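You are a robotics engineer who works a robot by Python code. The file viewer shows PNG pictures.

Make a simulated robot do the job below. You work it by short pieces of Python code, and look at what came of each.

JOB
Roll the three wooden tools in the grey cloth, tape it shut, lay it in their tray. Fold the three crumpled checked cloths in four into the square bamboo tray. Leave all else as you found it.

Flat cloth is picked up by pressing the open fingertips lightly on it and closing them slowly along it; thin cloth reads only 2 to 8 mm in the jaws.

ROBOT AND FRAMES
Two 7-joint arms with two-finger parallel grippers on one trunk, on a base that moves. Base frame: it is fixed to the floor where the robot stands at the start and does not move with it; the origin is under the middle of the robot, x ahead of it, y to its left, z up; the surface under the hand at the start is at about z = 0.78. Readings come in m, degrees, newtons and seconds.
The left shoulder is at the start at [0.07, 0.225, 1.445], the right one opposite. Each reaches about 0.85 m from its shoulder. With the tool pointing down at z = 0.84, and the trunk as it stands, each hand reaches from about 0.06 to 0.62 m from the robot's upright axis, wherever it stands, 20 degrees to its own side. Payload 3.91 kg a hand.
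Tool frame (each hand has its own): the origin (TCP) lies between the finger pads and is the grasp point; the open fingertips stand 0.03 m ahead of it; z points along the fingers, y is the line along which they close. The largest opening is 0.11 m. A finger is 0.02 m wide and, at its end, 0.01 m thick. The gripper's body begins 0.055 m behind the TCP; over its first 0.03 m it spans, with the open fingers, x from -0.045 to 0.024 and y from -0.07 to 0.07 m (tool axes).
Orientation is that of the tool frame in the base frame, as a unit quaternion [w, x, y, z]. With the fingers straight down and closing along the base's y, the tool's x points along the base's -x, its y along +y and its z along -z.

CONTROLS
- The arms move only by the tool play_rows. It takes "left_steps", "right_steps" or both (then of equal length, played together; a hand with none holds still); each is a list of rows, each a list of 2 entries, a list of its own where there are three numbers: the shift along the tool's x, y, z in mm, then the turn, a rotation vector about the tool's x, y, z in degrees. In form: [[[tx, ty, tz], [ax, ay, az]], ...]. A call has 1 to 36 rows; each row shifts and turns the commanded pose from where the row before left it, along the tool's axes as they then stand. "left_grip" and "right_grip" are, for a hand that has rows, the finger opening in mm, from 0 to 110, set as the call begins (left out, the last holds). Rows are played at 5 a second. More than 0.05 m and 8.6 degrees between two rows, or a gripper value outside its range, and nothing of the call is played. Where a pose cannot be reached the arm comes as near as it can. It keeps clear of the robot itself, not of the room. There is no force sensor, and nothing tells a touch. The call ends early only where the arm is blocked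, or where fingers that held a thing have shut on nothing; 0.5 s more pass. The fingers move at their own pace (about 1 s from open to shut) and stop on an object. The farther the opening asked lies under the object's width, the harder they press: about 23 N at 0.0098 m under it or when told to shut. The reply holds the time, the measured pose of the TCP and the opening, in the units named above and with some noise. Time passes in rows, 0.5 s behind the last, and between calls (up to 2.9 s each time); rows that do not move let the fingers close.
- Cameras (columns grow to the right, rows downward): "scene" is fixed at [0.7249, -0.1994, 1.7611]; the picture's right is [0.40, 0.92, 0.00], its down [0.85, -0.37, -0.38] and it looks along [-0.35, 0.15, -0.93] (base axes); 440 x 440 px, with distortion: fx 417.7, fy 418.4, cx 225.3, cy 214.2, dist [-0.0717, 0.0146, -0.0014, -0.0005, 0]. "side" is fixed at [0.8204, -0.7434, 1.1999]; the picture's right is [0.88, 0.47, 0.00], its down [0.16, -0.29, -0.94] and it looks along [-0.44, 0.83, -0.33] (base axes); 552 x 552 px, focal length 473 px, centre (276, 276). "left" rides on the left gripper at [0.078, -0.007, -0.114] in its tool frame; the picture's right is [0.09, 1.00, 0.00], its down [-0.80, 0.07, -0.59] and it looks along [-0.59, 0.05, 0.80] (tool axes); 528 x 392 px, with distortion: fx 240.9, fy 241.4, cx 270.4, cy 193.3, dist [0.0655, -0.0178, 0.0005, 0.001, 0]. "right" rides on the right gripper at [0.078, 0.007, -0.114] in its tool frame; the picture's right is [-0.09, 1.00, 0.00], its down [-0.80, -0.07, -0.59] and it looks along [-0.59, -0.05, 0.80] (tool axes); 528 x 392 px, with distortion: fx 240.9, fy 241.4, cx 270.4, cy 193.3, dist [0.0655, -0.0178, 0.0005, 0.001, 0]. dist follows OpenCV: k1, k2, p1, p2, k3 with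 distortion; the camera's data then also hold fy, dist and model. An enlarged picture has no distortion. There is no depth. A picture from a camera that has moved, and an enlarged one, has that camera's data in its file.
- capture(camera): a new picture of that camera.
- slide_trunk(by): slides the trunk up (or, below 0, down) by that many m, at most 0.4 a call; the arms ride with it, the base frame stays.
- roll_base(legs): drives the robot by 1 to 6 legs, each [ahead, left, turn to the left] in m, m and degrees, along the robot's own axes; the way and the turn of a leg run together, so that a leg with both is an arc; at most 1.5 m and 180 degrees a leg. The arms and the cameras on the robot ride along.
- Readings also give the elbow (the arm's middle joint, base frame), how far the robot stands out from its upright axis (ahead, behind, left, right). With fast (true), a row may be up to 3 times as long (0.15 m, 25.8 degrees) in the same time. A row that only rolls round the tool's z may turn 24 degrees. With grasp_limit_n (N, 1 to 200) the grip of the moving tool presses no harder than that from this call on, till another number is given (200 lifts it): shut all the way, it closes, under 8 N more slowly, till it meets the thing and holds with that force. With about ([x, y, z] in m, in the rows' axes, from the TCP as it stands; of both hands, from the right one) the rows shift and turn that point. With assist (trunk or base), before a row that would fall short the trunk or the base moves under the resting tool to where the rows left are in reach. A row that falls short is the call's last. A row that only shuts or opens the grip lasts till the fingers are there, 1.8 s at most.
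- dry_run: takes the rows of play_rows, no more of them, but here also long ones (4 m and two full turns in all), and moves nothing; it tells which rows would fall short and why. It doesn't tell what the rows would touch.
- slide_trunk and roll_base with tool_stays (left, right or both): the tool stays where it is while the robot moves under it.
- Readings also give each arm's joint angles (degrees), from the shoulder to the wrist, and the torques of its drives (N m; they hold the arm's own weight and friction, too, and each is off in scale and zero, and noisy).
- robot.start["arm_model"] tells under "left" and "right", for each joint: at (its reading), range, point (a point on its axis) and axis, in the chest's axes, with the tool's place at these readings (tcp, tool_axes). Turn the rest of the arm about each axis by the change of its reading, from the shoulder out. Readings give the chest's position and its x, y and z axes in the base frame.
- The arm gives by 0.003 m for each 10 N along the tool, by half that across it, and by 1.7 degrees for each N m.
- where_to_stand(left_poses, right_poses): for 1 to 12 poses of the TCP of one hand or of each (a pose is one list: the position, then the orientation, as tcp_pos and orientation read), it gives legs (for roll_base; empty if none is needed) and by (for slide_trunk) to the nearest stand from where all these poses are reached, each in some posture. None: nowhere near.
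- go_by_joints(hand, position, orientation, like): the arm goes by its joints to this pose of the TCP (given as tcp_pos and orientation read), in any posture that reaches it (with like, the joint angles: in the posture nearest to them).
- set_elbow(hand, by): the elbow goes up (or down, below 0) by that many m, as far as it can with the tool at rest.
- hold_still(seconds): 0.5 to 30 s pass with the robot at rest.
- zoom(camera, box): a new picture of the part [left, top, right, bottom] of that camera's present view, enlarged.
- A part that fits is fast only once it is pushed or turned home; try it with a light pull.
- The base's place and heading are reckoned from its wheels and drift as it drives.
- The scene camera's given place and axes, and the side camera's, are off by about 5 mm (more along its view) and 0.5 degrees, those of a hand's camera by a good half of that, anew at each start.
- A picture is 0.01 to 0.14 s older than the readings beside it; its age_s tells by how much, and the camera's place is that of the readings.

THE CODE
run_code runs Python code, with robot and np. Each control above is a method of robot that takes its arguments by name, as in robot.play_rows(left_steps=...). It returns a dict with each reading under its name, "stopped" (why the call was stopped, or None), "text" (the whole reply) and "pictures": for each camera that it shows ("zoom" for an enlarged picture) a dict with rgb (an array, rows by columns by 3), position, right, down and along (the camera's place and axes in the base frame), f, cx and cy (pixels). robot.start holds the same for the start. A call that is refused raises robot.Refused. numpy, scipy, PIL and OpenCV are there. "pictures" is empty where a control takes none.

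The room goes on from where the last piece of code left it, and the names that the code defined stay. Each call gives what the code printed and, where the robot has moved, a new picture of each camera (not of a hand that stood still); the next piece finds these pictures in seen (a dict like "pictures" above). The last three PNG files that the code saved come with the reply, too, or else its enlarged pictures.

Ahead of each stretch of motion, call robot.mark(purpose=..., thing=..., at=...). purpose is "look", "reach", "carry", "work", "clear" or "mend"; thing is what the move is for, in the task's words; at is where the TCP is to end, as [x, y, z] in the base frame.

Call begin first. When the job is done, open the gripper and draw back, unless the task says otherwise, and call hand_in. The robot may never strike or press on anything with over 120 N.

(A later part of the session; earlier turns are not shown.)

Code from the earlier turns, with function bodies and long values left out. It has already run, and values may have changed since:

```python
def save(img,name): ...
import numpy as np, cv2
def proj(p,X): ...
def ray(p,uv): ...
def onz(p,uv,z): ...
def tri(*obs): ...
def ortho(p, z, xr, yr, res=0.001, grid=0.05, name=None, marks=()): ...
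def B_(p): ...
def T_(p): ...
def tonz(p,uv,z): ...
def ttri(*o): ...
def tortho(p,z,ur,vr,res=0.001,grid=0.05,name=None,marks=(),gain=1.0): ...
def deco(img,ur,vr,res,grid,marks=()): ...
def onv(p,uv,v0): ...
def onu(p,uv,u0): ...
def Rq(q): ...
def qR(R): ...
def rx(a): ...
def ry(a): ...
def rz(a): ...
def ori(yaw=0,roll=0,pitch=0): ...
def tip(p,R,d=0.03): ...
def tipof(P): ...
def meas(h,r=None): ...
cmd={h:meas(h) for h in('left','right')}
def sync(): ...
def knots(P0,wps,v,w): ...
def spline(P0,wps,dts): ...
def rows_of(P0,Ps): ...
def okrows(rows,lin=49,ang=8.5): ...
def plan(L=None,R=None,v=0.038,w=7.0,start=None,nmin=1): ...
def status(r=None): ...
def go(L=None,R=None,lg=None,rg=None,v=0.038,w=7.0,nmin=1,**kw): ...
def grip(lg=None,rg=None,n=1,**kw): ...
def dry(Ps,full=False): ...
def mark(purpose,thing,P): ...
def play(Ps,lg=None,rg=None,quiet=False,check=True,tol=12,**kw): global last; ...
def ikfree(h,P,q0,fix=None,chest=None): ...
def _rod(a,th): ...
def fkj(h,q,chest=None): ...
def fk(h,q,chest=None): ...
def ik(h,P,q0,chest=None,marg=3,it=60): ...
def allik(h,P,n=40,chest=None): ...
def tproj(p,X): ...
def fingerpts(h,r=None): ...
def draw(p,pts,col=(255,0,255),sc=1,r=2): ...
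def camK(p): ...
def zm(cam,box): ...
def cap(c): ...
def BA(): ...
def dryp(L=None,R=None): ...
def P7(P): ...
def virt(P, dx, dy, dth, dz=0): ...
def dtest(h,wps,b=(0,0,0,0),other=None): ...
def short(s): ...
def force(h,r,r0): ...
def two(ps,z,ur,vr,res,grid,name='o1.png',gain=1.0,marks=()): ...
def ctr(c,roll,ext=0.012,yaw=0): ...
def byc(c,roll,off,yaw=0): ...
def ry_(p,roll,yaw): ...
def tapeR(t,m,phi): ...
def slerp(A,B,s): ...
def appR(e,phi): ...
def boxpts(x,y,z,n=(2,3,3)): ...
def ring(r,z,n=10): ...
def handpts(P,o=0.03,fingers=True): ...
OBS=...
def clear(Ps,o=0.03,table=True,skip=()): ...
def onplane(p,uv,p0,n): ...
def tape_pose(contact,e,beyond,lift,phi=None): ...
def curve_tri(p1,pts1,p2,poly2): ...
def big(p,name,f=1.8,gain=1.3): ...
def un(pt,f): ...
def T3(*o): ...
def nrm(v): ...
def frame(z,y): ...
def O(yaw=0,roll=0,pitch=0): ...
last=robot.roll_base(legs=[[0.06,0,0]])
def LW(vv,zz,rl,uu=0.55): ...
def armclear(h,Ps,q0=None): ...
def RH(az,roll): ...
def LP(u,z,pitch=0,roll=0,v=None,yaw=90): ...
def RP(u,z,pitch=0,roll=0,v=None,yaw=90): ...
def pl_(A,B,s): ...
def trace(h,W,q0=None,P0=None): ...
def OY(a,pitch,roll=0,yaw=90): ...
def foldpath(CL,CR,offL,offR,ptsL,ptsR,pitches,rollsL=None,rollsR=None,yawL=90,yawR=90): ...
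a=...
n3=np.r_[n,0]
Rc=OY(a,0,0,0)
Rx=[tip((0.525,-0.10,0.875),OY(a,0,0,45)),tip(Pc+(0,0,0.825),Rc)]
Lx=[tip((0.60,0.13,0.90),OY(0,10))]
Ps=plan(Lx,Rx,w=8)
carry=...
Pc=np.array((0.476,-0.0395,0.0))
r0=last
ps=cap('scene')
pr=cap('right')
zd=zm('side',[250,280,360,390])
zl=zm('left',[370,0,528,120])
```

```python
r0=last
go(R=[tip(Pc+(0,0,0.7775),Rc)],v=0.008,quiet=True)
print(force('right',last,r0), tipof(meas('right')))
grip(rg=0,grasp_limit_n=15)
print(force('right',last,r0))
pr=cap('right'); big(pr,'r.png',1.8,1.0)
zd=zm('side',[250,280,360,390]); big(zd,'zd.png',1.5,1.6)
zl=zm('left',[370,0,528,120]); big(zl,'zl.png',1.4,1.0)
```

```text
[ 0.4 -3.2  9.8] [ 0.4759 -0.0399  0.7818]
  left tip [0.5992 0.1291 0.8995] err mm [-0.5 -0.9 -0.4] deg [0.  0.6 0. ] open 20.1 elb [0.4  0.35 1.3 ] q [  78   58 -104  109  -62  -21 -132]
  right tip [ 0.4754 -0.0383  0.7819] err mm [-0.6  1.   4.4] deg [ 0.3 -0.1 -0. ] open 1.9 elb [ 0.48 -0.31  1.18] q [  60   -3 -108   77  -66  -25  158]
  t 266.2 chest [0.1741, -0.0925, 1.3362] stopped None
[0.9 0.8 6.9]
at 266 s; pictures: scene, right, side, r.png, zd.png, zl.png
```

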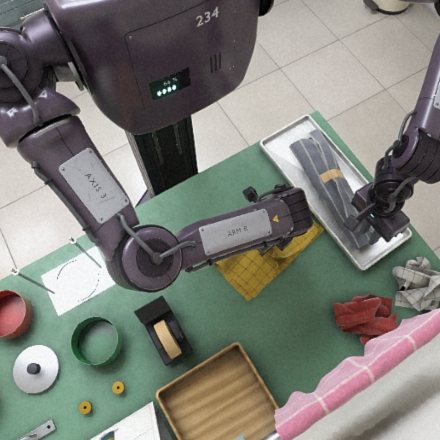

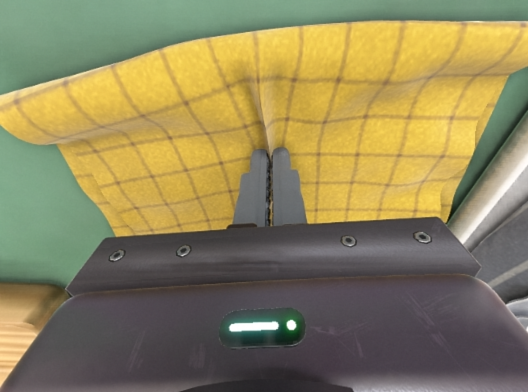

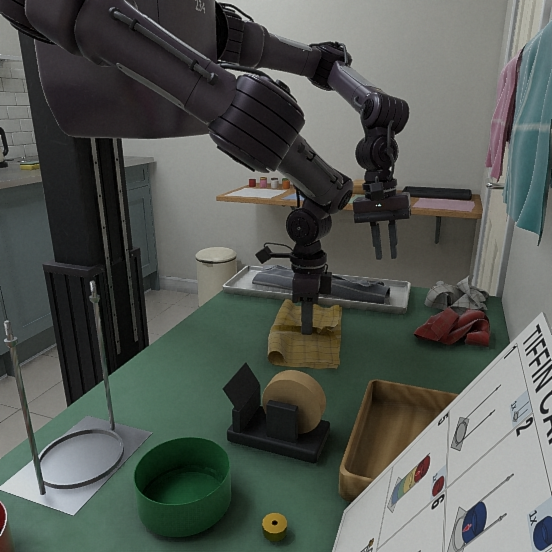

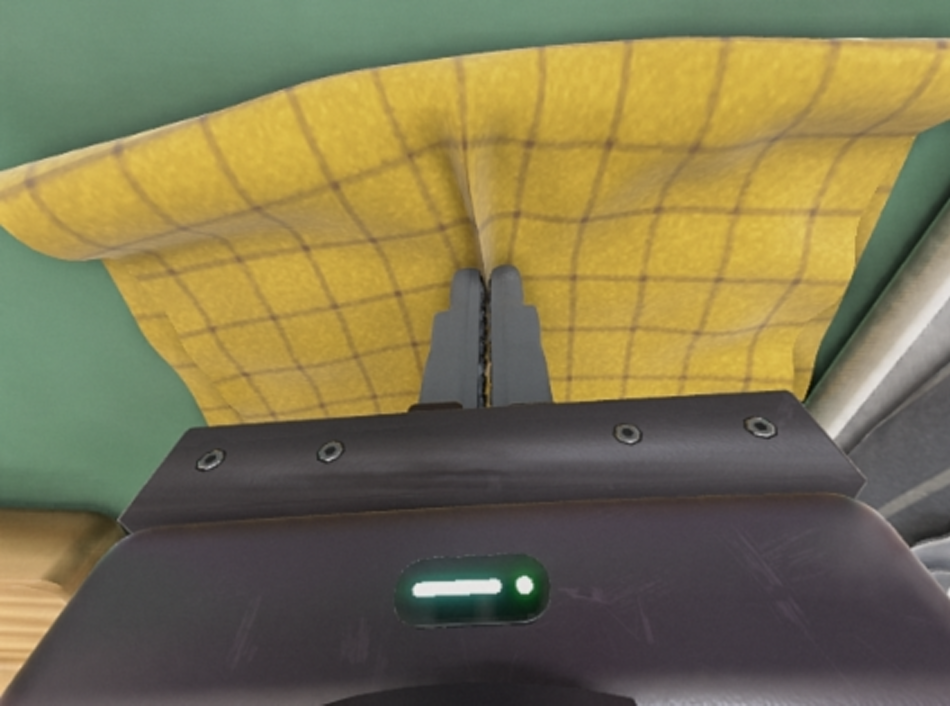

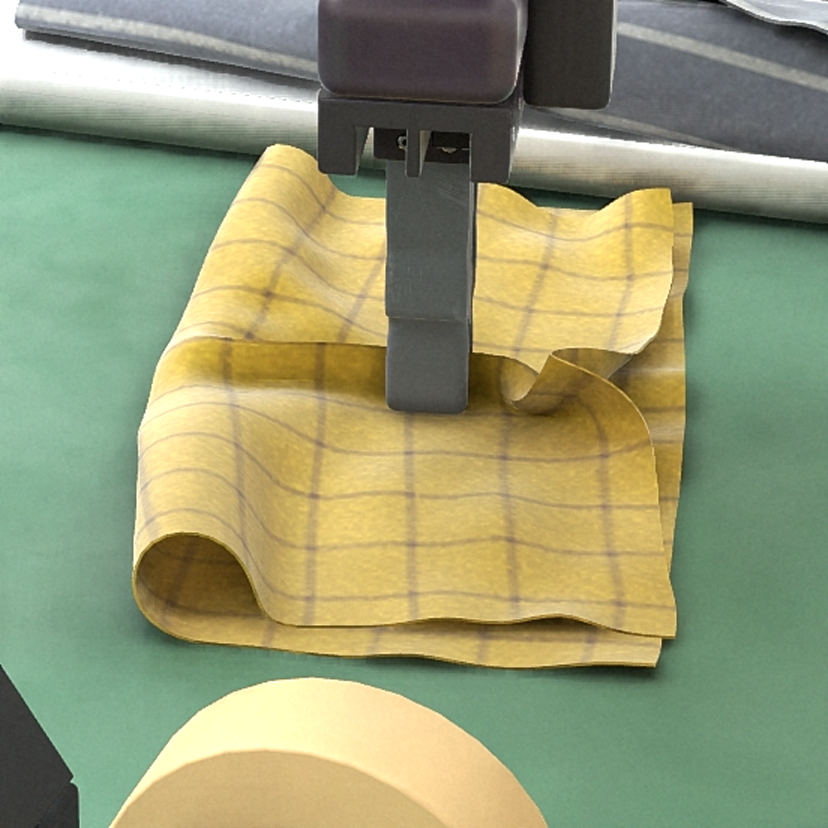

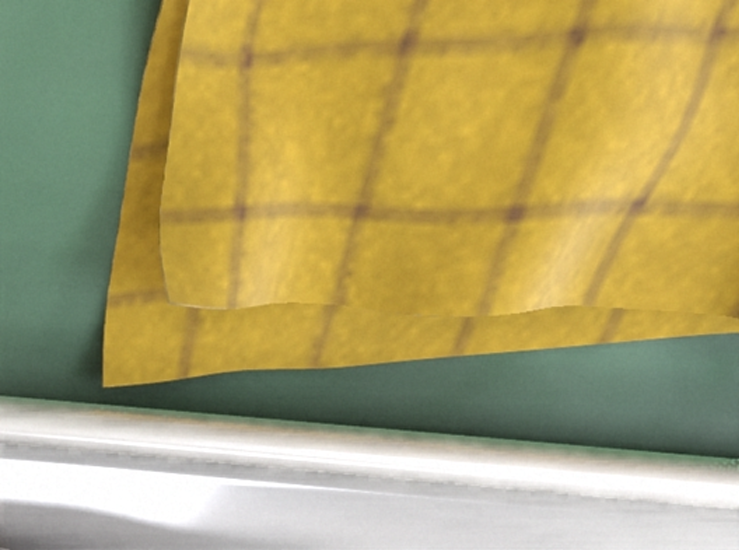

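```python
grip(rg=38,quiet=True)
E0=np.array((0.500,-0.176,0))
Pe=E0+0.019*n3
Rx=[tip(Pc+(0,0,0.80),Rc)+(0.02,),tip((0.487,-0.10,0.825),Rc),tip(Pe+(0,0,0.805),Rc)]
mark('reach','yellow checked cloth',tip(Pe+(0,0,0.78),Rc))
go(R=Rx,v=0.03)
pr=cap('right'); zr=zm('right',[170,20,370,200]); big(zr,'zr.png',1.6,1.0)
zd=zm('side',[250,290,360,400]); big(zd,'zd.png',1.5,1.6)
two([zr],0.7825,(0.41,0.58),(-0.22,-0.10),0.0002,0.01,'o1.png')
```

```text
left tip [0.5994 0.129  0.8996] err mm [-0.6 -0.9 -0.3] deg [-0.   0.1  0.1] open 20.1 elb [0.4  0.35 1.3 ] q [  78   58 -104  110  -62  -21 -132]
  right tip [ 0.4962 -0.1571  0.8057] err mm [-0.1  0.3  0.7] deg [-0.1  0.2 -0.1] open 38.0 elb [ 0.48 -0.43  1.21] q [  65   20 -108   96  -66  -26  153]
  t 269.4 chest [0.1749, -0.0934, 1.3348] stopped None
at 269 s; pictures: scene, right, side, zr.png, zd.png, o1.png
```

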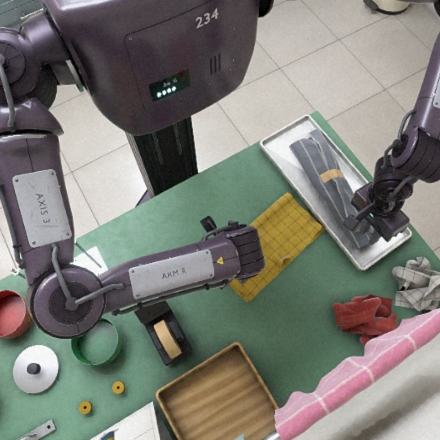

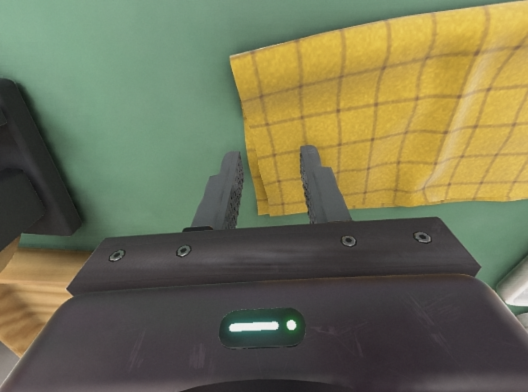

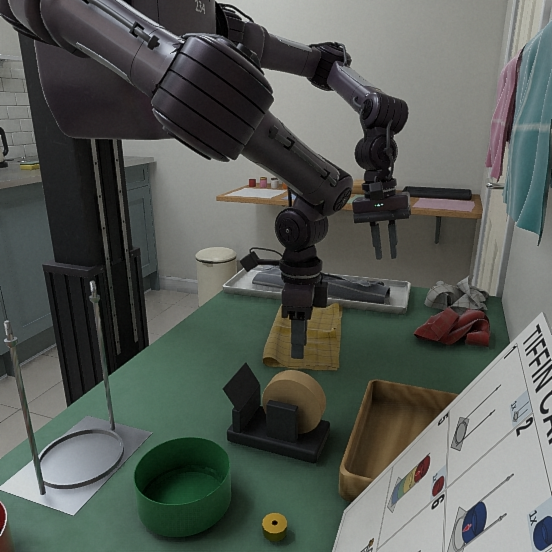

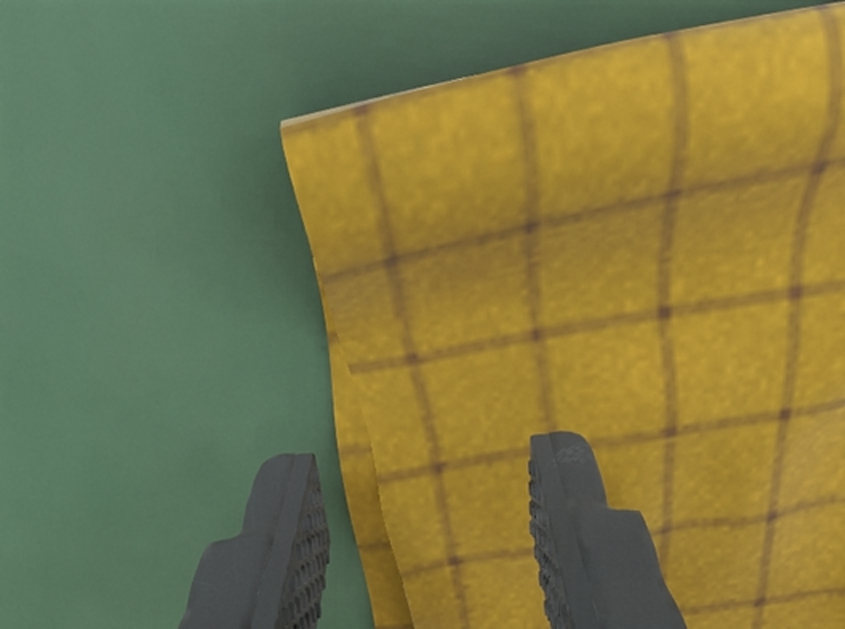

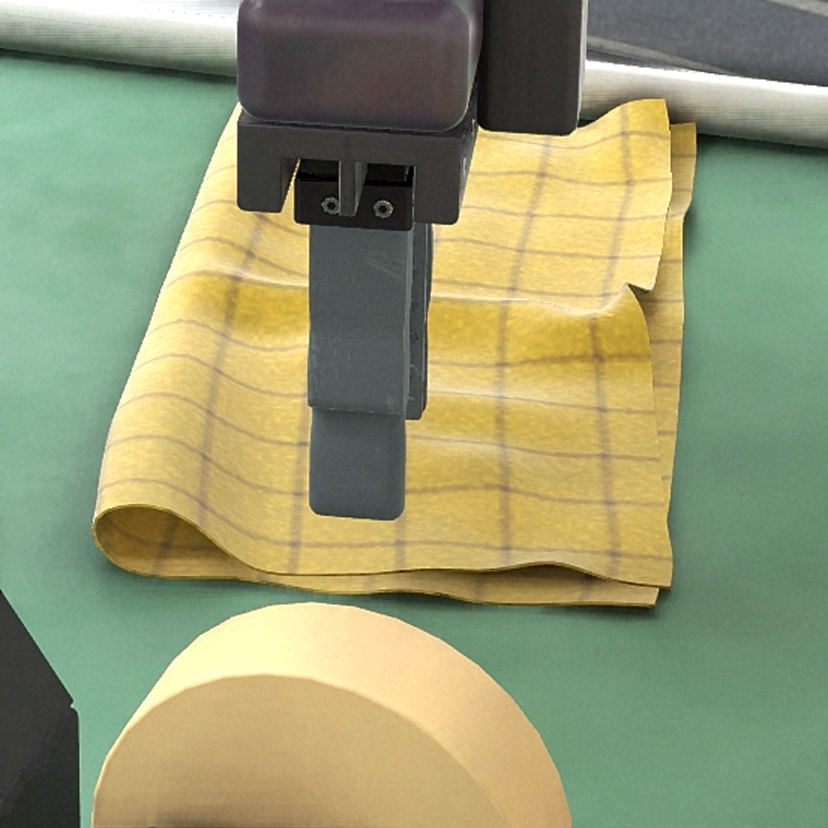

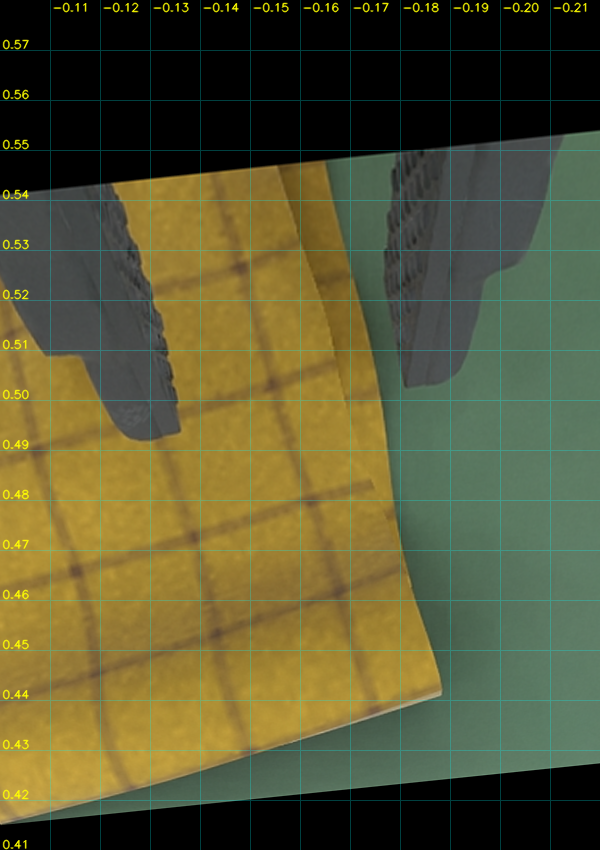

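```python
Pe=np.array((0.503,-0.1705,0.7792))+0.019*n3
r0=last
go(R=[tip(Pe+(0,0,0.014),Rc),tip(Pe,Rc)+(0.008,)],v=0.015,quiet=True)
print(force('right',last,r0), tipof(meas('right')))
zr0=zm('right',[200,90,340,200]); big(zr0,'zr0.png',1.4,1.1)
def closeshift(h,vec,n=5,lim=15):
    P0=cmd[h]; Ps={h:[(P0[0]+np.array(vec)*min(1,(i+1)/n),P0[1]) for i in range(n+2)]}
    play(Ps,**{h[0]+'g':0},grasp_limit_n=lim)
closeshift('right',0.012*n3)
pr=cap('right'); big(pr,'r.png',1.8,1.0)
zd=zm('side',[250,290,360,400]); big(zd,'zd.png',1.5,1.6)
```

```text
[-1.3 -1.1  6.5] [ 0.4994 -0.1513  0.7818]
  left tip [0.5993 0.129  0.8996] err mm [-0.7 -1.  -0.3] deg [-0.   0.1  0. ] open 20.1 elb [0.4  0.35 1.3 ] q [  78   58 -104  109  -62  -21 -132]
  right tip [ 0.4972 -0.1398  0.7817] err mm [0.2 0.2 2.5] deg [0.1 0.  0.2] open 2.3 elb [ 0.48 -0.41  1.2 ] q [  63   16 -109   90  -63  -26  151]
  t 272.3 chest [0.1745, -0.0933, 1.3352] stopped None
at 272 s; pictures: scene, right, side, zr0.png, r.png, zd.png
```

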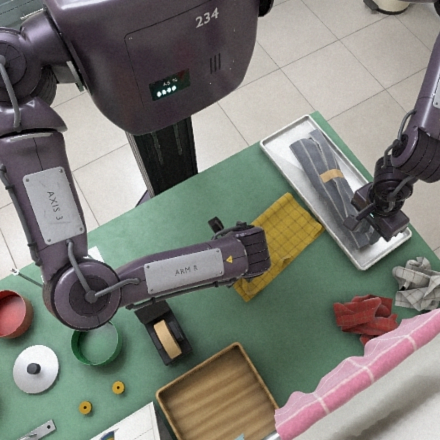

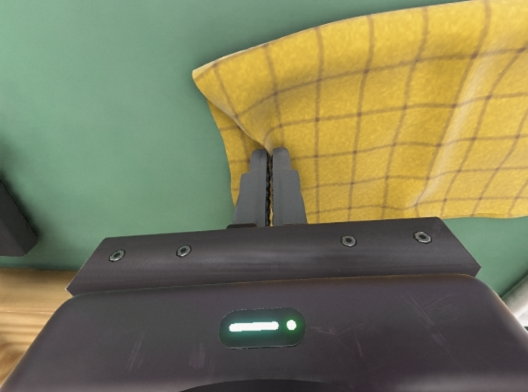

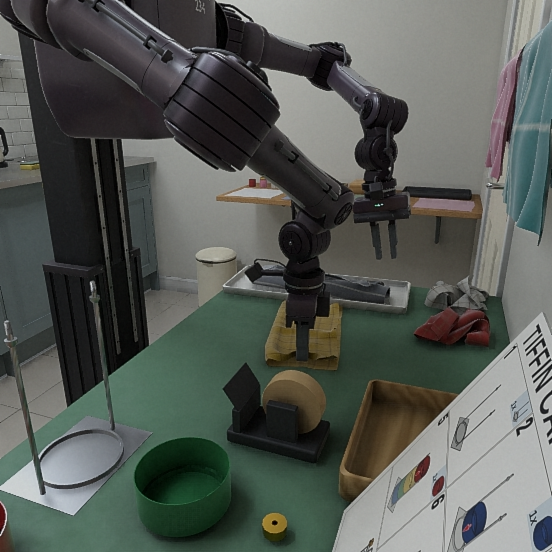

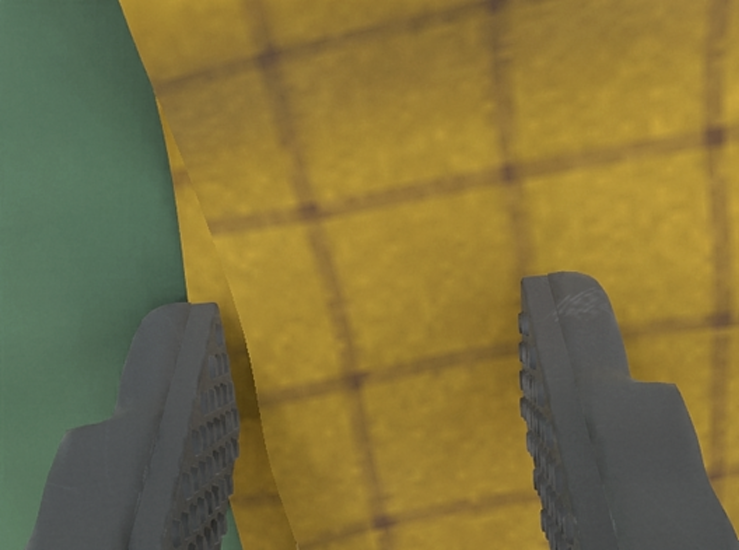

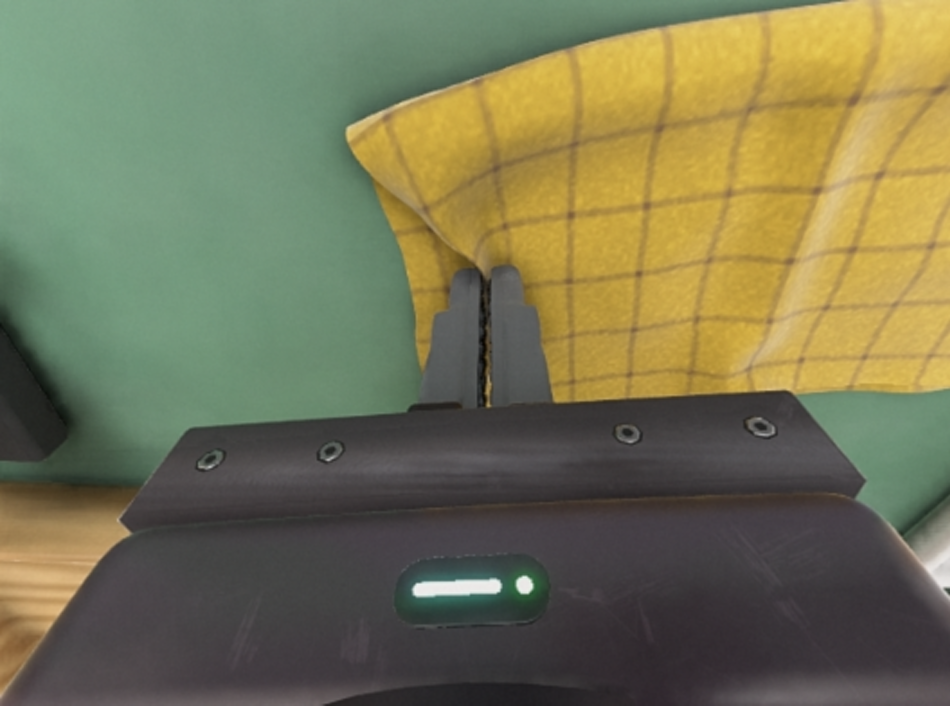

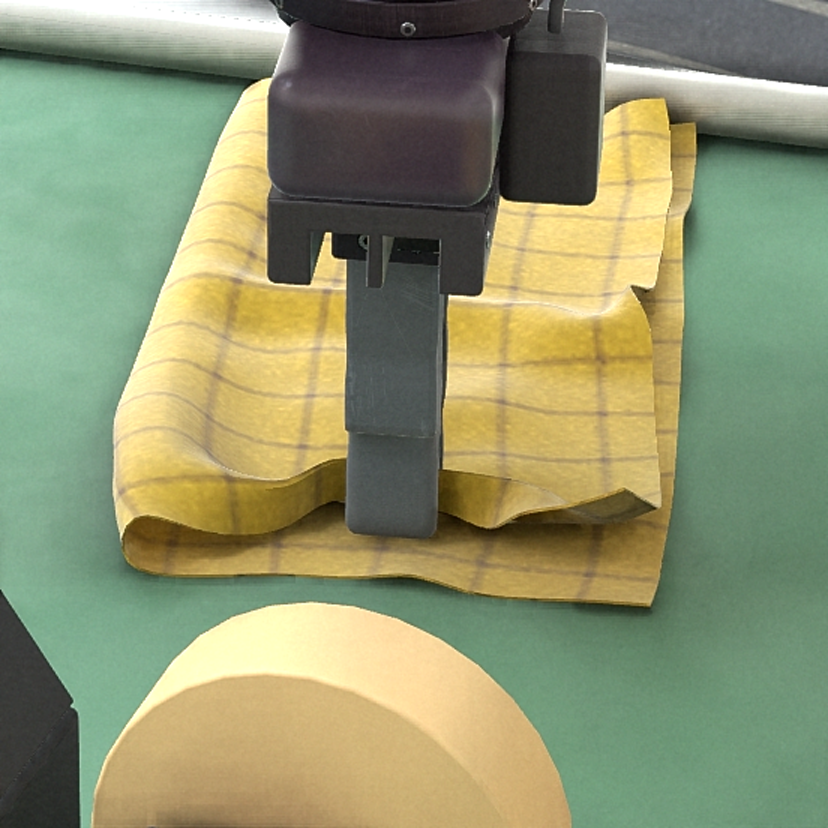

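```python
mark('mend','yellow checked cloth',cmd['right'])
grip(rg=36,quiet=True)
t0=tipof(cmd['right']); t0[2]=0
Rt=OY(a,0,2.2,0)
go(R=[tip(t0+(0,0,0.790),Rt)],v=0.01,quiet=True)
zr=zm('right',[180,60,360,200]); big(zr,'zr.png',1.6,1.0)
zd=zm('side',[250,290,360,400]); big(zd,'zd.png',1.5,1.6)
two([zr],0.7825,(0.43,0.55),(-0.20,-0.09),0.0002,0.01,'o1.png'); print(t0)
```

```text
[ 0.497  -0.1401  0.    ]
at 274 s; pictures: scene, right, side, zr.png, zd.png, o1.png
```

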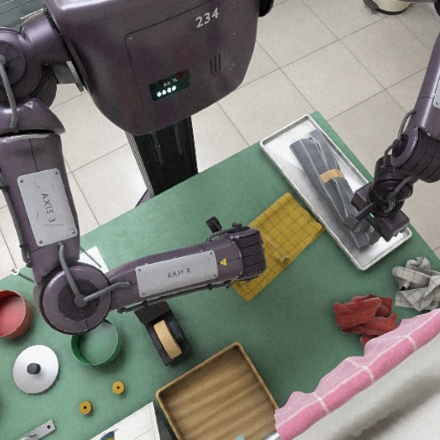

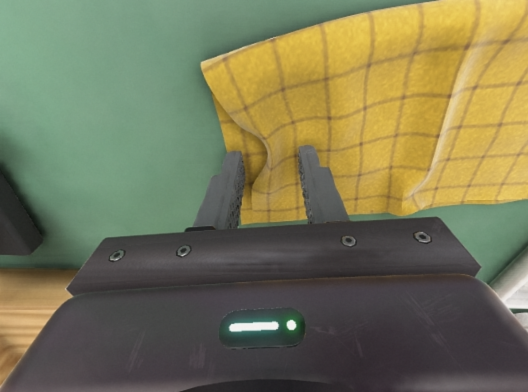

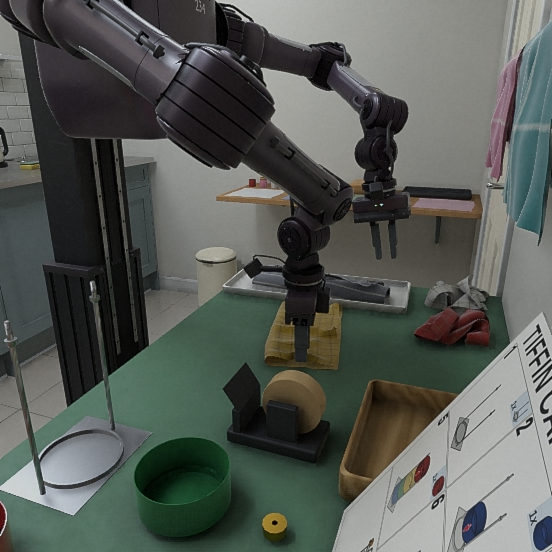

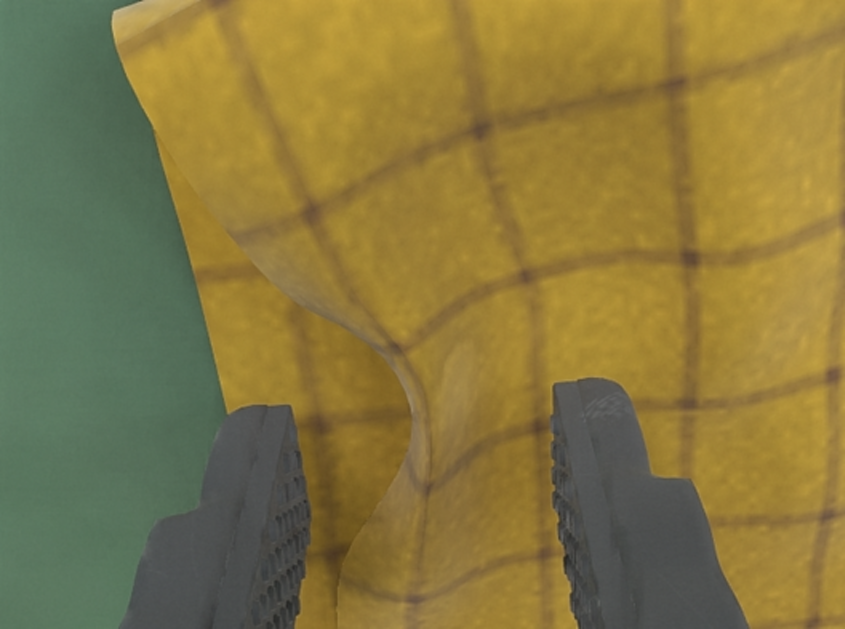

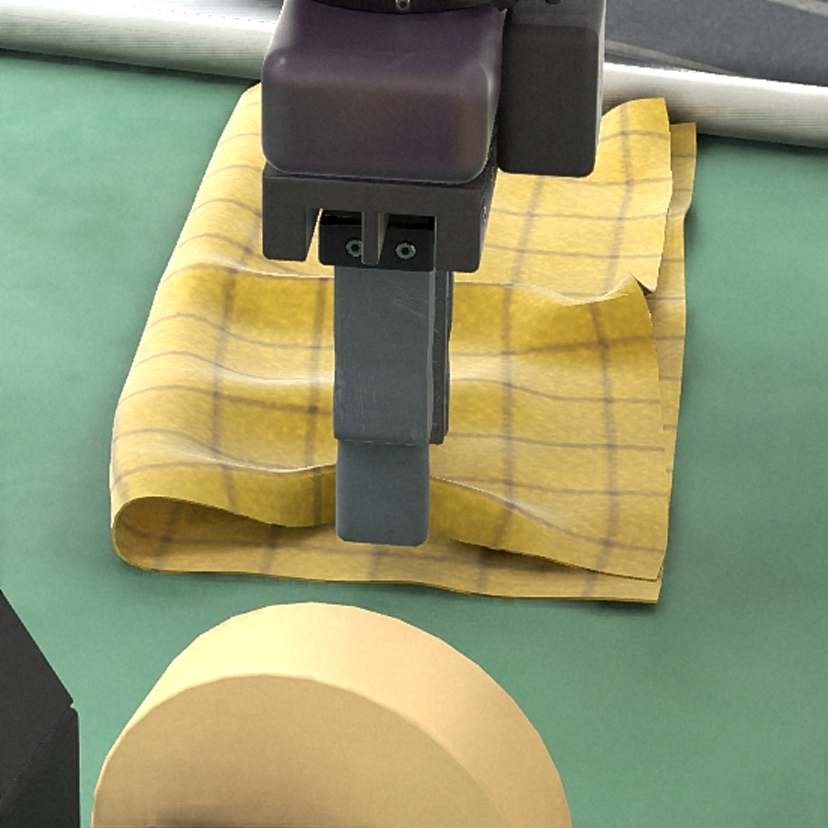

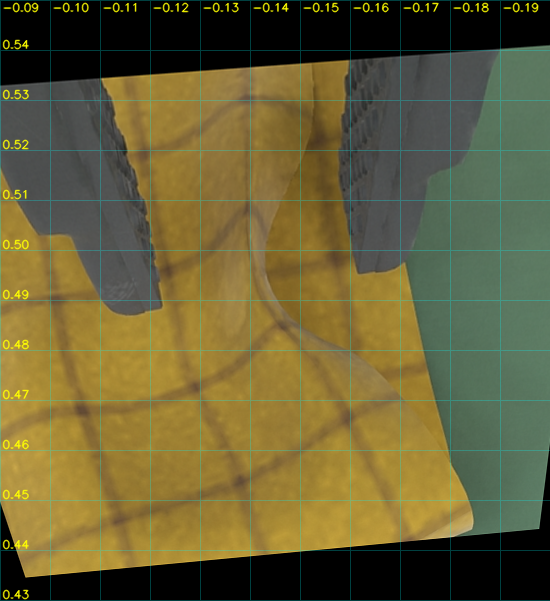

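```python
Pe=np.array((0.501,-0.1608,0.7795))+0.023*n3
r0=last
go(R=[tip(Pe+(0,0,0.007),Rt),tip(Pe,Rt)+(0.004,)],v=0.004,rg=46,quiet=True)
print(force('right',last,r0), tipof(meas('right')),last['right_opening'])
closeshift('right',0.009*n3)
pr=cap('right'); big(pr,'r.png',1.8,1.0)
zd=zm('side',[250,290,360,400]); big(zd,'zd.png',1.5,1.6)
```

```text
[-0.9 -1.7  8.7] [ 0.4963 -0.1381  0.7826] 0.046
  left tip [0.5992 0.1291 0.8997] err mm [-0.8 -0.9 -0.2] deg [-0.   0.1  0. ] open 20.1 elb [0.4  0.35 1.3 ] q [  78   58 -104  109  -62  -21 -132]
  right tip [ 0.4949 -0.1291  0.7819] err mm [-0.   0.3  2.4] deg [-0.1 -0.2 -0.1] open 2.7 elb [ 0.48 -0.41  1.19] q [  62   16 -108   90  -61  -26  150]
  t 277.1 chest [0.1744, -0.0933, 1.3352] stopped None
at 277 s; pictures: scene, right, side, r.png, zd.png
```

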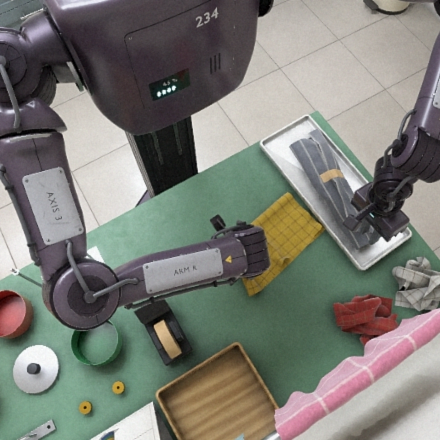

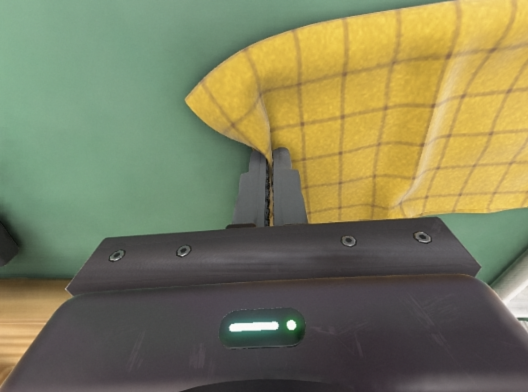

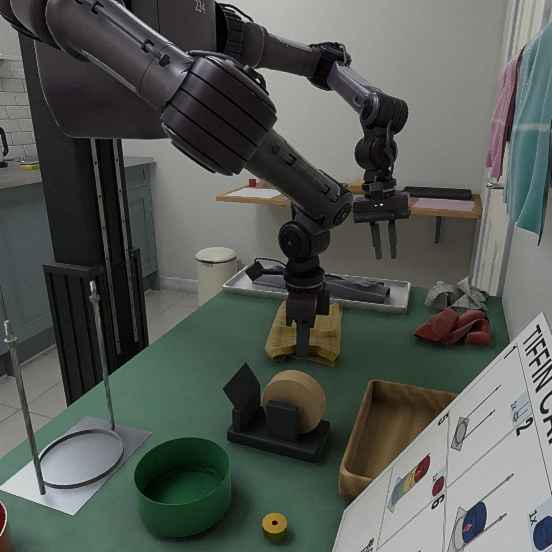

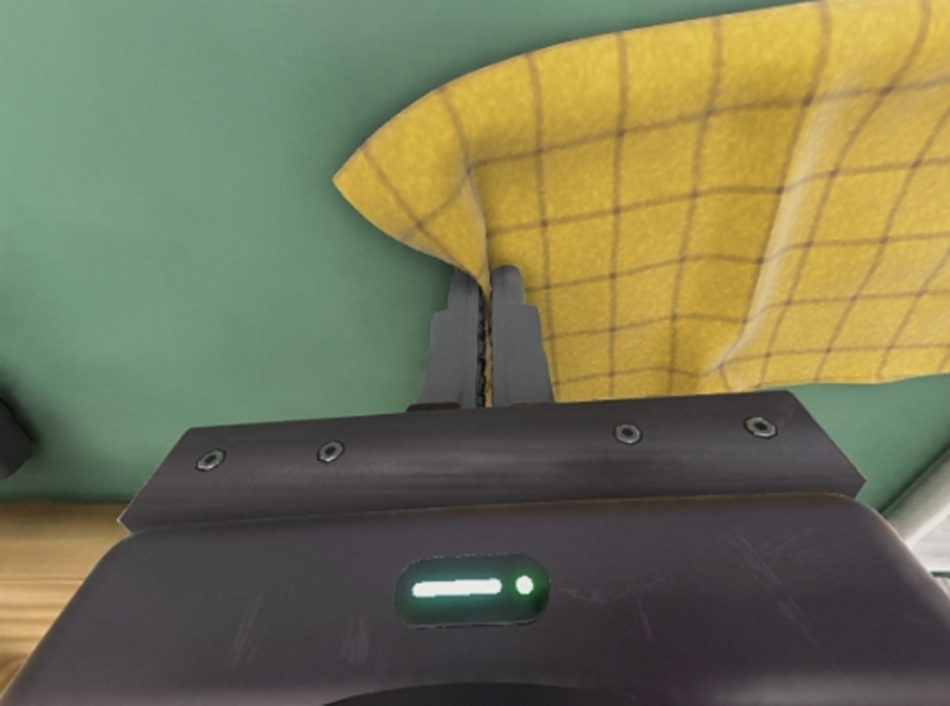

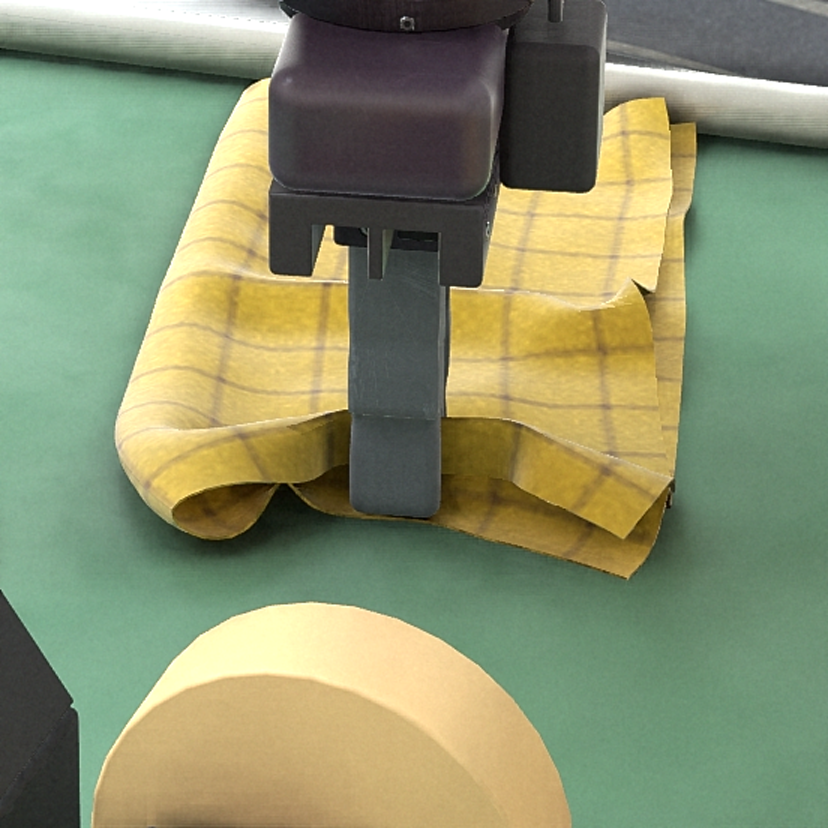

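```python
ts=zm('scene',[140,330,290,440]); td=zm('side',[330,360,480,510])
big(ts,'zs.png',2,1.1); big(td,'zd.png',1.6,1.5)
tw=zm('side',[430,0,552,260]); big(tw,'tw.png',1.6,1.0)
print(ts['rgb'].shape,tw['rgb'].shape)
```

```text
(440, 440, 3) (552, 552, 3)
at 277 s; pictures: zs.png, zd.png, tw.png
```

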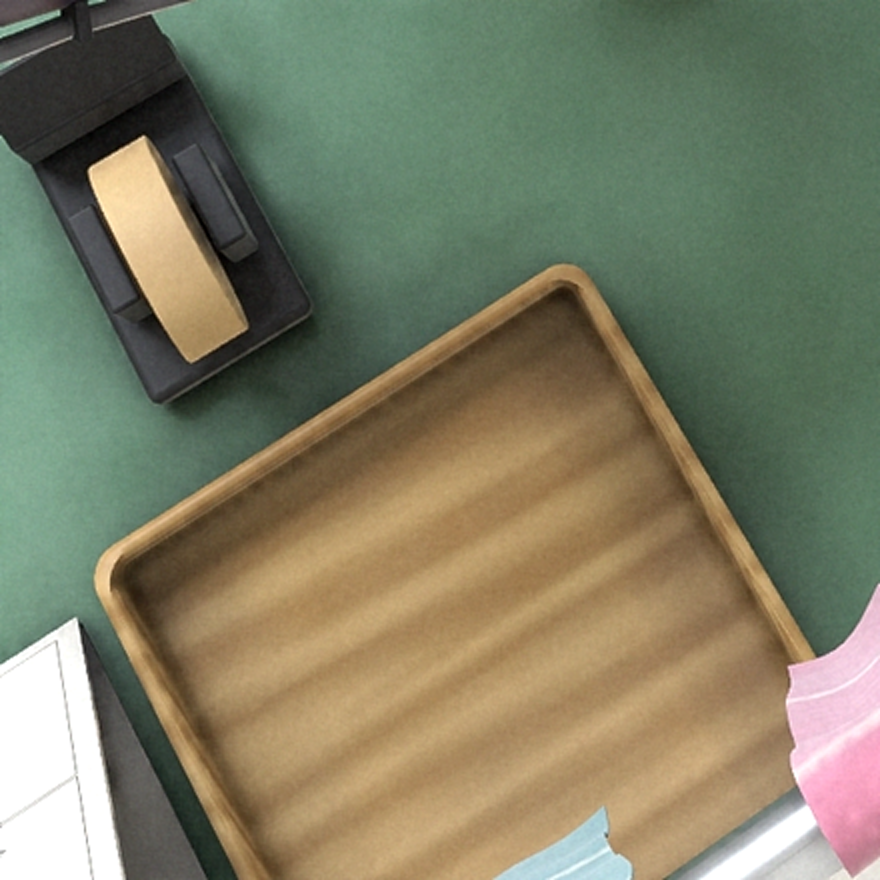

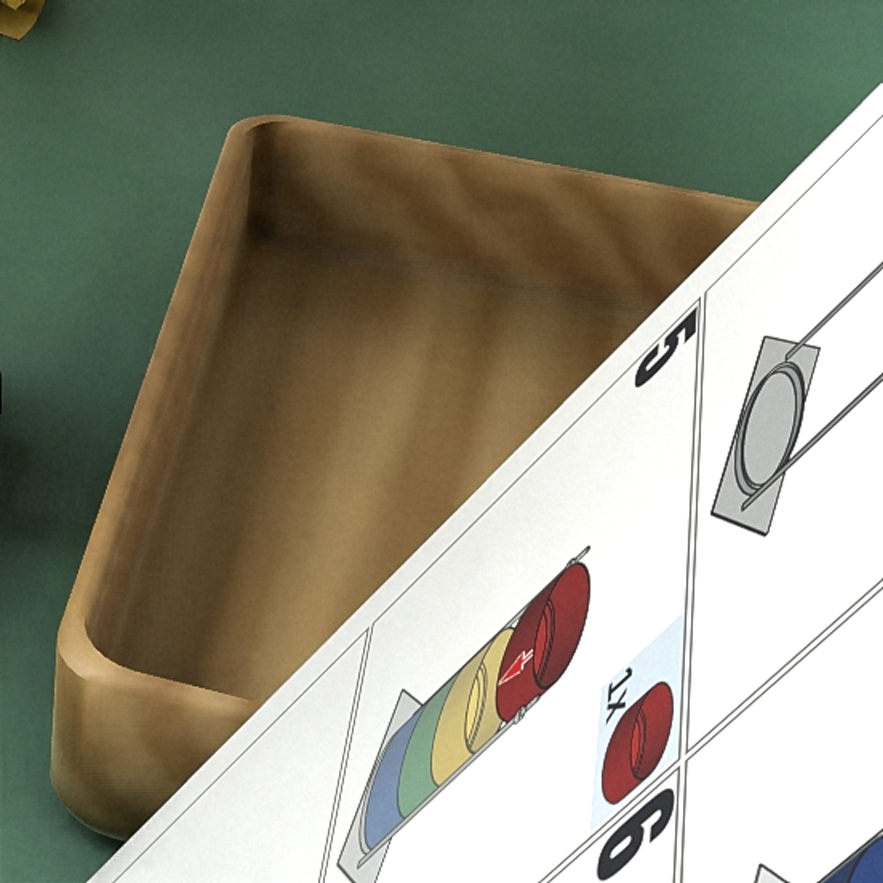

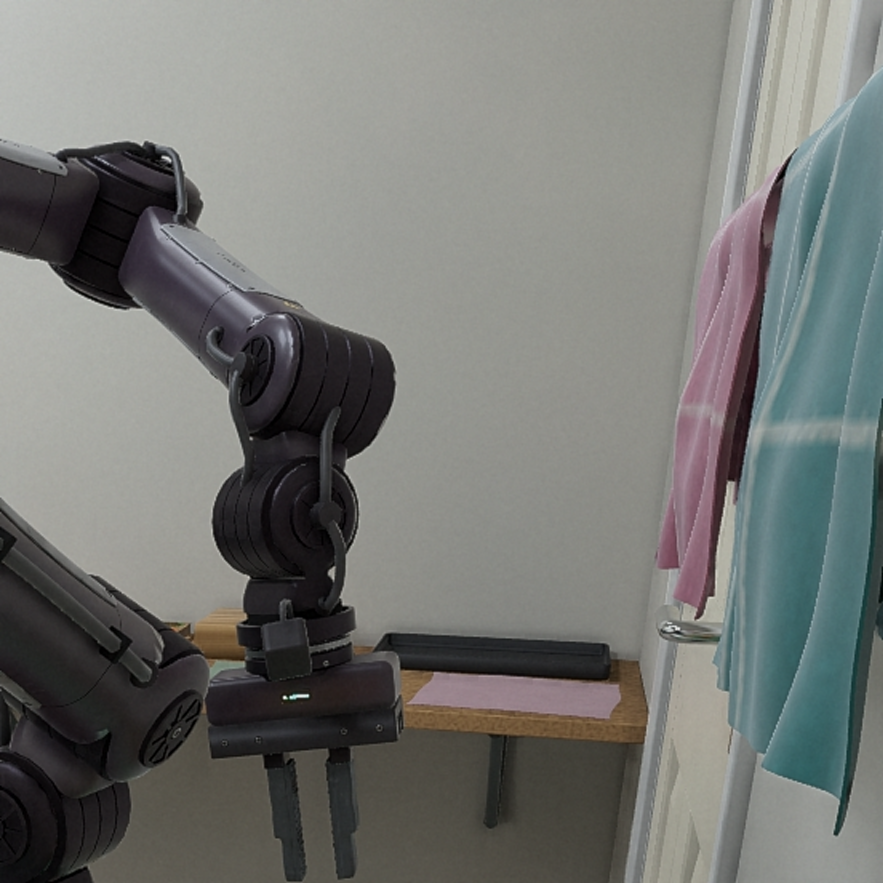

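```python
print('rim NL',T3((ts,(568,275),2),(td,(255,122),1.6)))
print('rim NR',T3((ts,(107,572),2),(td,(75,650),1.6)))
for q in [(130,560),(350,425),(560,292),(590,312),(680,478),(775,635),(125,600),(190,740),(258,868),(700,860),(790,795)]:
    print(q,np.round(tonz(ts,un(q,2),0.818),4))
print('floor line',[np.round(onv(td,un(q,1.6),-0.236),4) for q in [(300,252),(450,278),(600,305)]])
print('pink',T3((ts,(790,665),2),(tw,(674,598),1.6)),T3((ts,(792,750),2),(tw,(699,616),1.6)))
print('teal',T3((ts,(604,806),2),(tw,(716,660),1.6)),T3((ts,(604,806),2),(tw,(718,688),1.6)))
ps=cap('scene')
for q in [(440,311),(400,330),(350,365),(310,390),(275,410)]:
    print(q,[np.round(tonz(ps,q,z),3) for z in (1.09,1.2,1.35)])
```

```text
rim NL (array([ 0.6343, -0.232 ,  0.8197]), [0.2, 0.2])
rim NR (array([ 0.6339, -0.4284,  0.8198]), [1.4, 1.4])
(130, 560) [ 0.636  -0.4195  0.818 ]
(350, 425) [ 0.6377 -0.3286  0.818 ]
(560, 292) [ 0.6381 -0.2376  0.818 ]
(590, 312) [ 0.6501 -0.2318  0.818 ]
(680, 478) [ 0.7162 -0.2344  0.818 ]
(775, 635) [ 0.7777 -0.2338  0.818 ]
(125, 600) [ 0.6468 -0.4272  0.818 ]
(190, 740) [ 0.6986 -0.4287  0.818 ]
(258, 868) [ 0.7457 -0.4276  0.818 ]
(700, 860) [ 0.8232 -0.2954  0.818 ]
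(790, 795) [ 0.8228 -0.2576  0.818 ]
floor line [array([ 0.6483, -0.236 ,  0.7874]), array([ 0.685 , -0.236 ,  0.7886]), array([ 0.7204, -0.236 ,  0.7895])]
pink (array([ 0.7527, -0.2539,  1.127 ]), [3.4, 3.4]) (array([ 0.7645, -0.2632,  1.1232]), [7.4, 7.4])
teal (array([ 0.7598, -0.3084,  1.1153]), [0.3, 0.3]) (array([ 0.7612, -0.3086,  1.1068]), [0.7, 0.7])
(440, 311) [array([0.781, 0.056, 1.09 ]), array([ 0.766, -0.001,  1.2  ]), array([ 0.745, -0.08 ,  1.35 ])]
(400, 330) [array([ 0.769, -0.019,  1.09 ]), array([ 0.756, -0.064,  1.2  ]), array([ 0.738, -0.126,  1.35 ])]
(350, 365) [array([ 0.768, -0.119,  1.09 ]), array([ 0.755, -0.148,  1.2  ]), array([ 0.738, -0.187,  1.35 ])]
(310, 390) [array([ 0.765, -0.192,  1.09 ]), array([ 0.753, -0.209,  1.2  ]), array([ 0.736, -0.232,  1.35 ])]
(275, 410) [array([ 0.761, -0.252,  1.09 ]), array([ 0.749, -0.259,  1.2  ]), array([ 0.733, -0.268,  1.35 ])]
at 277 s; pictures: none, as the robot has not moved
```

```python
OBS['towels']=((0.755,0.845),(-0.8,0.35),(1.105,1.35))
UT=0.718
lift=[tip((0.50,-0.118,0.83),OY(14,0,2,0))+(0.025,),tip((0.56,-0.10,0.95),OY(16,4,0,0)),tip((0.67,-0.13,1.04),OY(10,10,0,0))]
lay=[tip((UT,-0.19,1.035),O(2,0,10)),tip((UT,-0.29,0.99),O(0,0,10)),tip((UT,-0.375,0.945),O(0,-5,10))]
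back=[tip((UT,-0.37,0.895),O(0,-10,8)),tip((UT,-0.325,0.855),O(0,-20,5)),tip((UT,-0.288,0.808),O(0,-28,3))]
print(dtest('right',lift+lay+back))
clear(plan(R=lift+lay+back),0.003); trace('right',lift+lay+back); armclear('right',plan(R=lift+lay+back)['right'])
```

```text
ok
clear mm {'right': {'btrayL': 24, 'towels': 1, 'poster4': 32, 'bodyz': 69}}
   [ 0.5   -0.118  0.83 ] [  67.   15. -105.   94.  -69.  -23.  153.] 0.2 elb [ 0.49 -0.4   1.21]
   [ 0.56 -0.1   0.95] [ 80.  12. -97.  97. -81. -14. 158.] 0.2 elb [ 0.52 -0.39  1.28]
   [ 0.67 -0.13  1.04] [ 94.  16. -95.  88. -81.  -5. 152.] 0.0 elb [ 0.52 -0.41  1.35]
   [ 0.718 -0.19   1.035] [ 93.  20. -97.  81. -80.  -5. 148.] 0.0 elb [ 0.51 -0.43  1.35]
   [ 0.718 -0.29   0.99 ] [  90.   35. -100.   86.  -74.   -7.  140.] 0.0 elb [ 0.48 -0.5   1.33]
   [ 0.718 -0.375  0.945] [  87.   42. -105.   84.  -69.  -11.  131.] 0.0 elb [ 0.46 -0.53  1.32]
   [ 0.718 -0.37   0.895] [  83.   34. -108.   75.  -68.  -13.  132.] 0.2 elb [ 0.48 -0.49  1.3 ]
   [ 0.718 -0.325  0.855] [  78.   15. -112.   58.  -74.  -15.  136.] 0.0 elb [ 0.51 -0.4   1.26]
   [ 0.718 -0.288  0.808] [  67.   -9. -119.   21.  -74.  -11.  129.] 0.1 elb [ 0.49 -0.28  1.21]
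right forearm clear mm {'towels': 5} q end [  67.   -9. -119.   21.  -74.  -11.  129.] 0.1
at 277 s; pictures: scene, side
```

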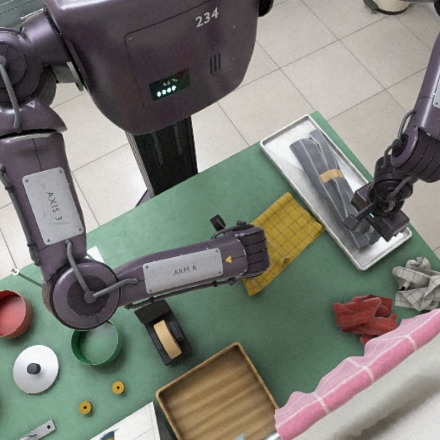

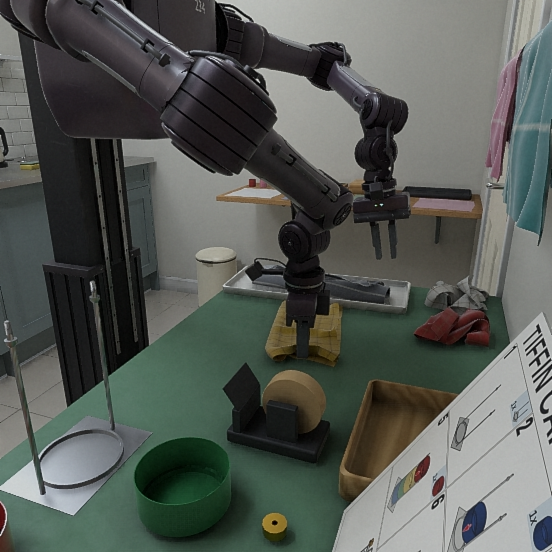

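```python
mark('carry','yellow checked cloth',back[-1])
go(R=[tip((0.503,-0.112,0.855),OY(14,0,2,0))],v=0.025)
zd=zm('side',[250,270,370,390]); big(zd,'zd.png',1.5,1.6)
```

```text
left tip [0.5994 0.129  0.8996] err mm [-0.6 -0.9 -0.3] deg [-0.   0.1  0.1] open 20.1 elb [0.4  0.35 1.3 ] q [  78   58 -104  110  -62  -21 -132]
  right tip [ 0.5026 -0.1118  0.8564] err mm [-0.4  0.1  1.4] deg [ 0.1 -0.  -0.1] open 2.7 elb [ 0.5  -0.4   1.23] q [  69   15 -103   98  -72  -22  157]
  t 278.6 chest [0.1749, -0.093, 1.3346] stopped None
at 279 s; pictures: scene, right, side, zd.png
```

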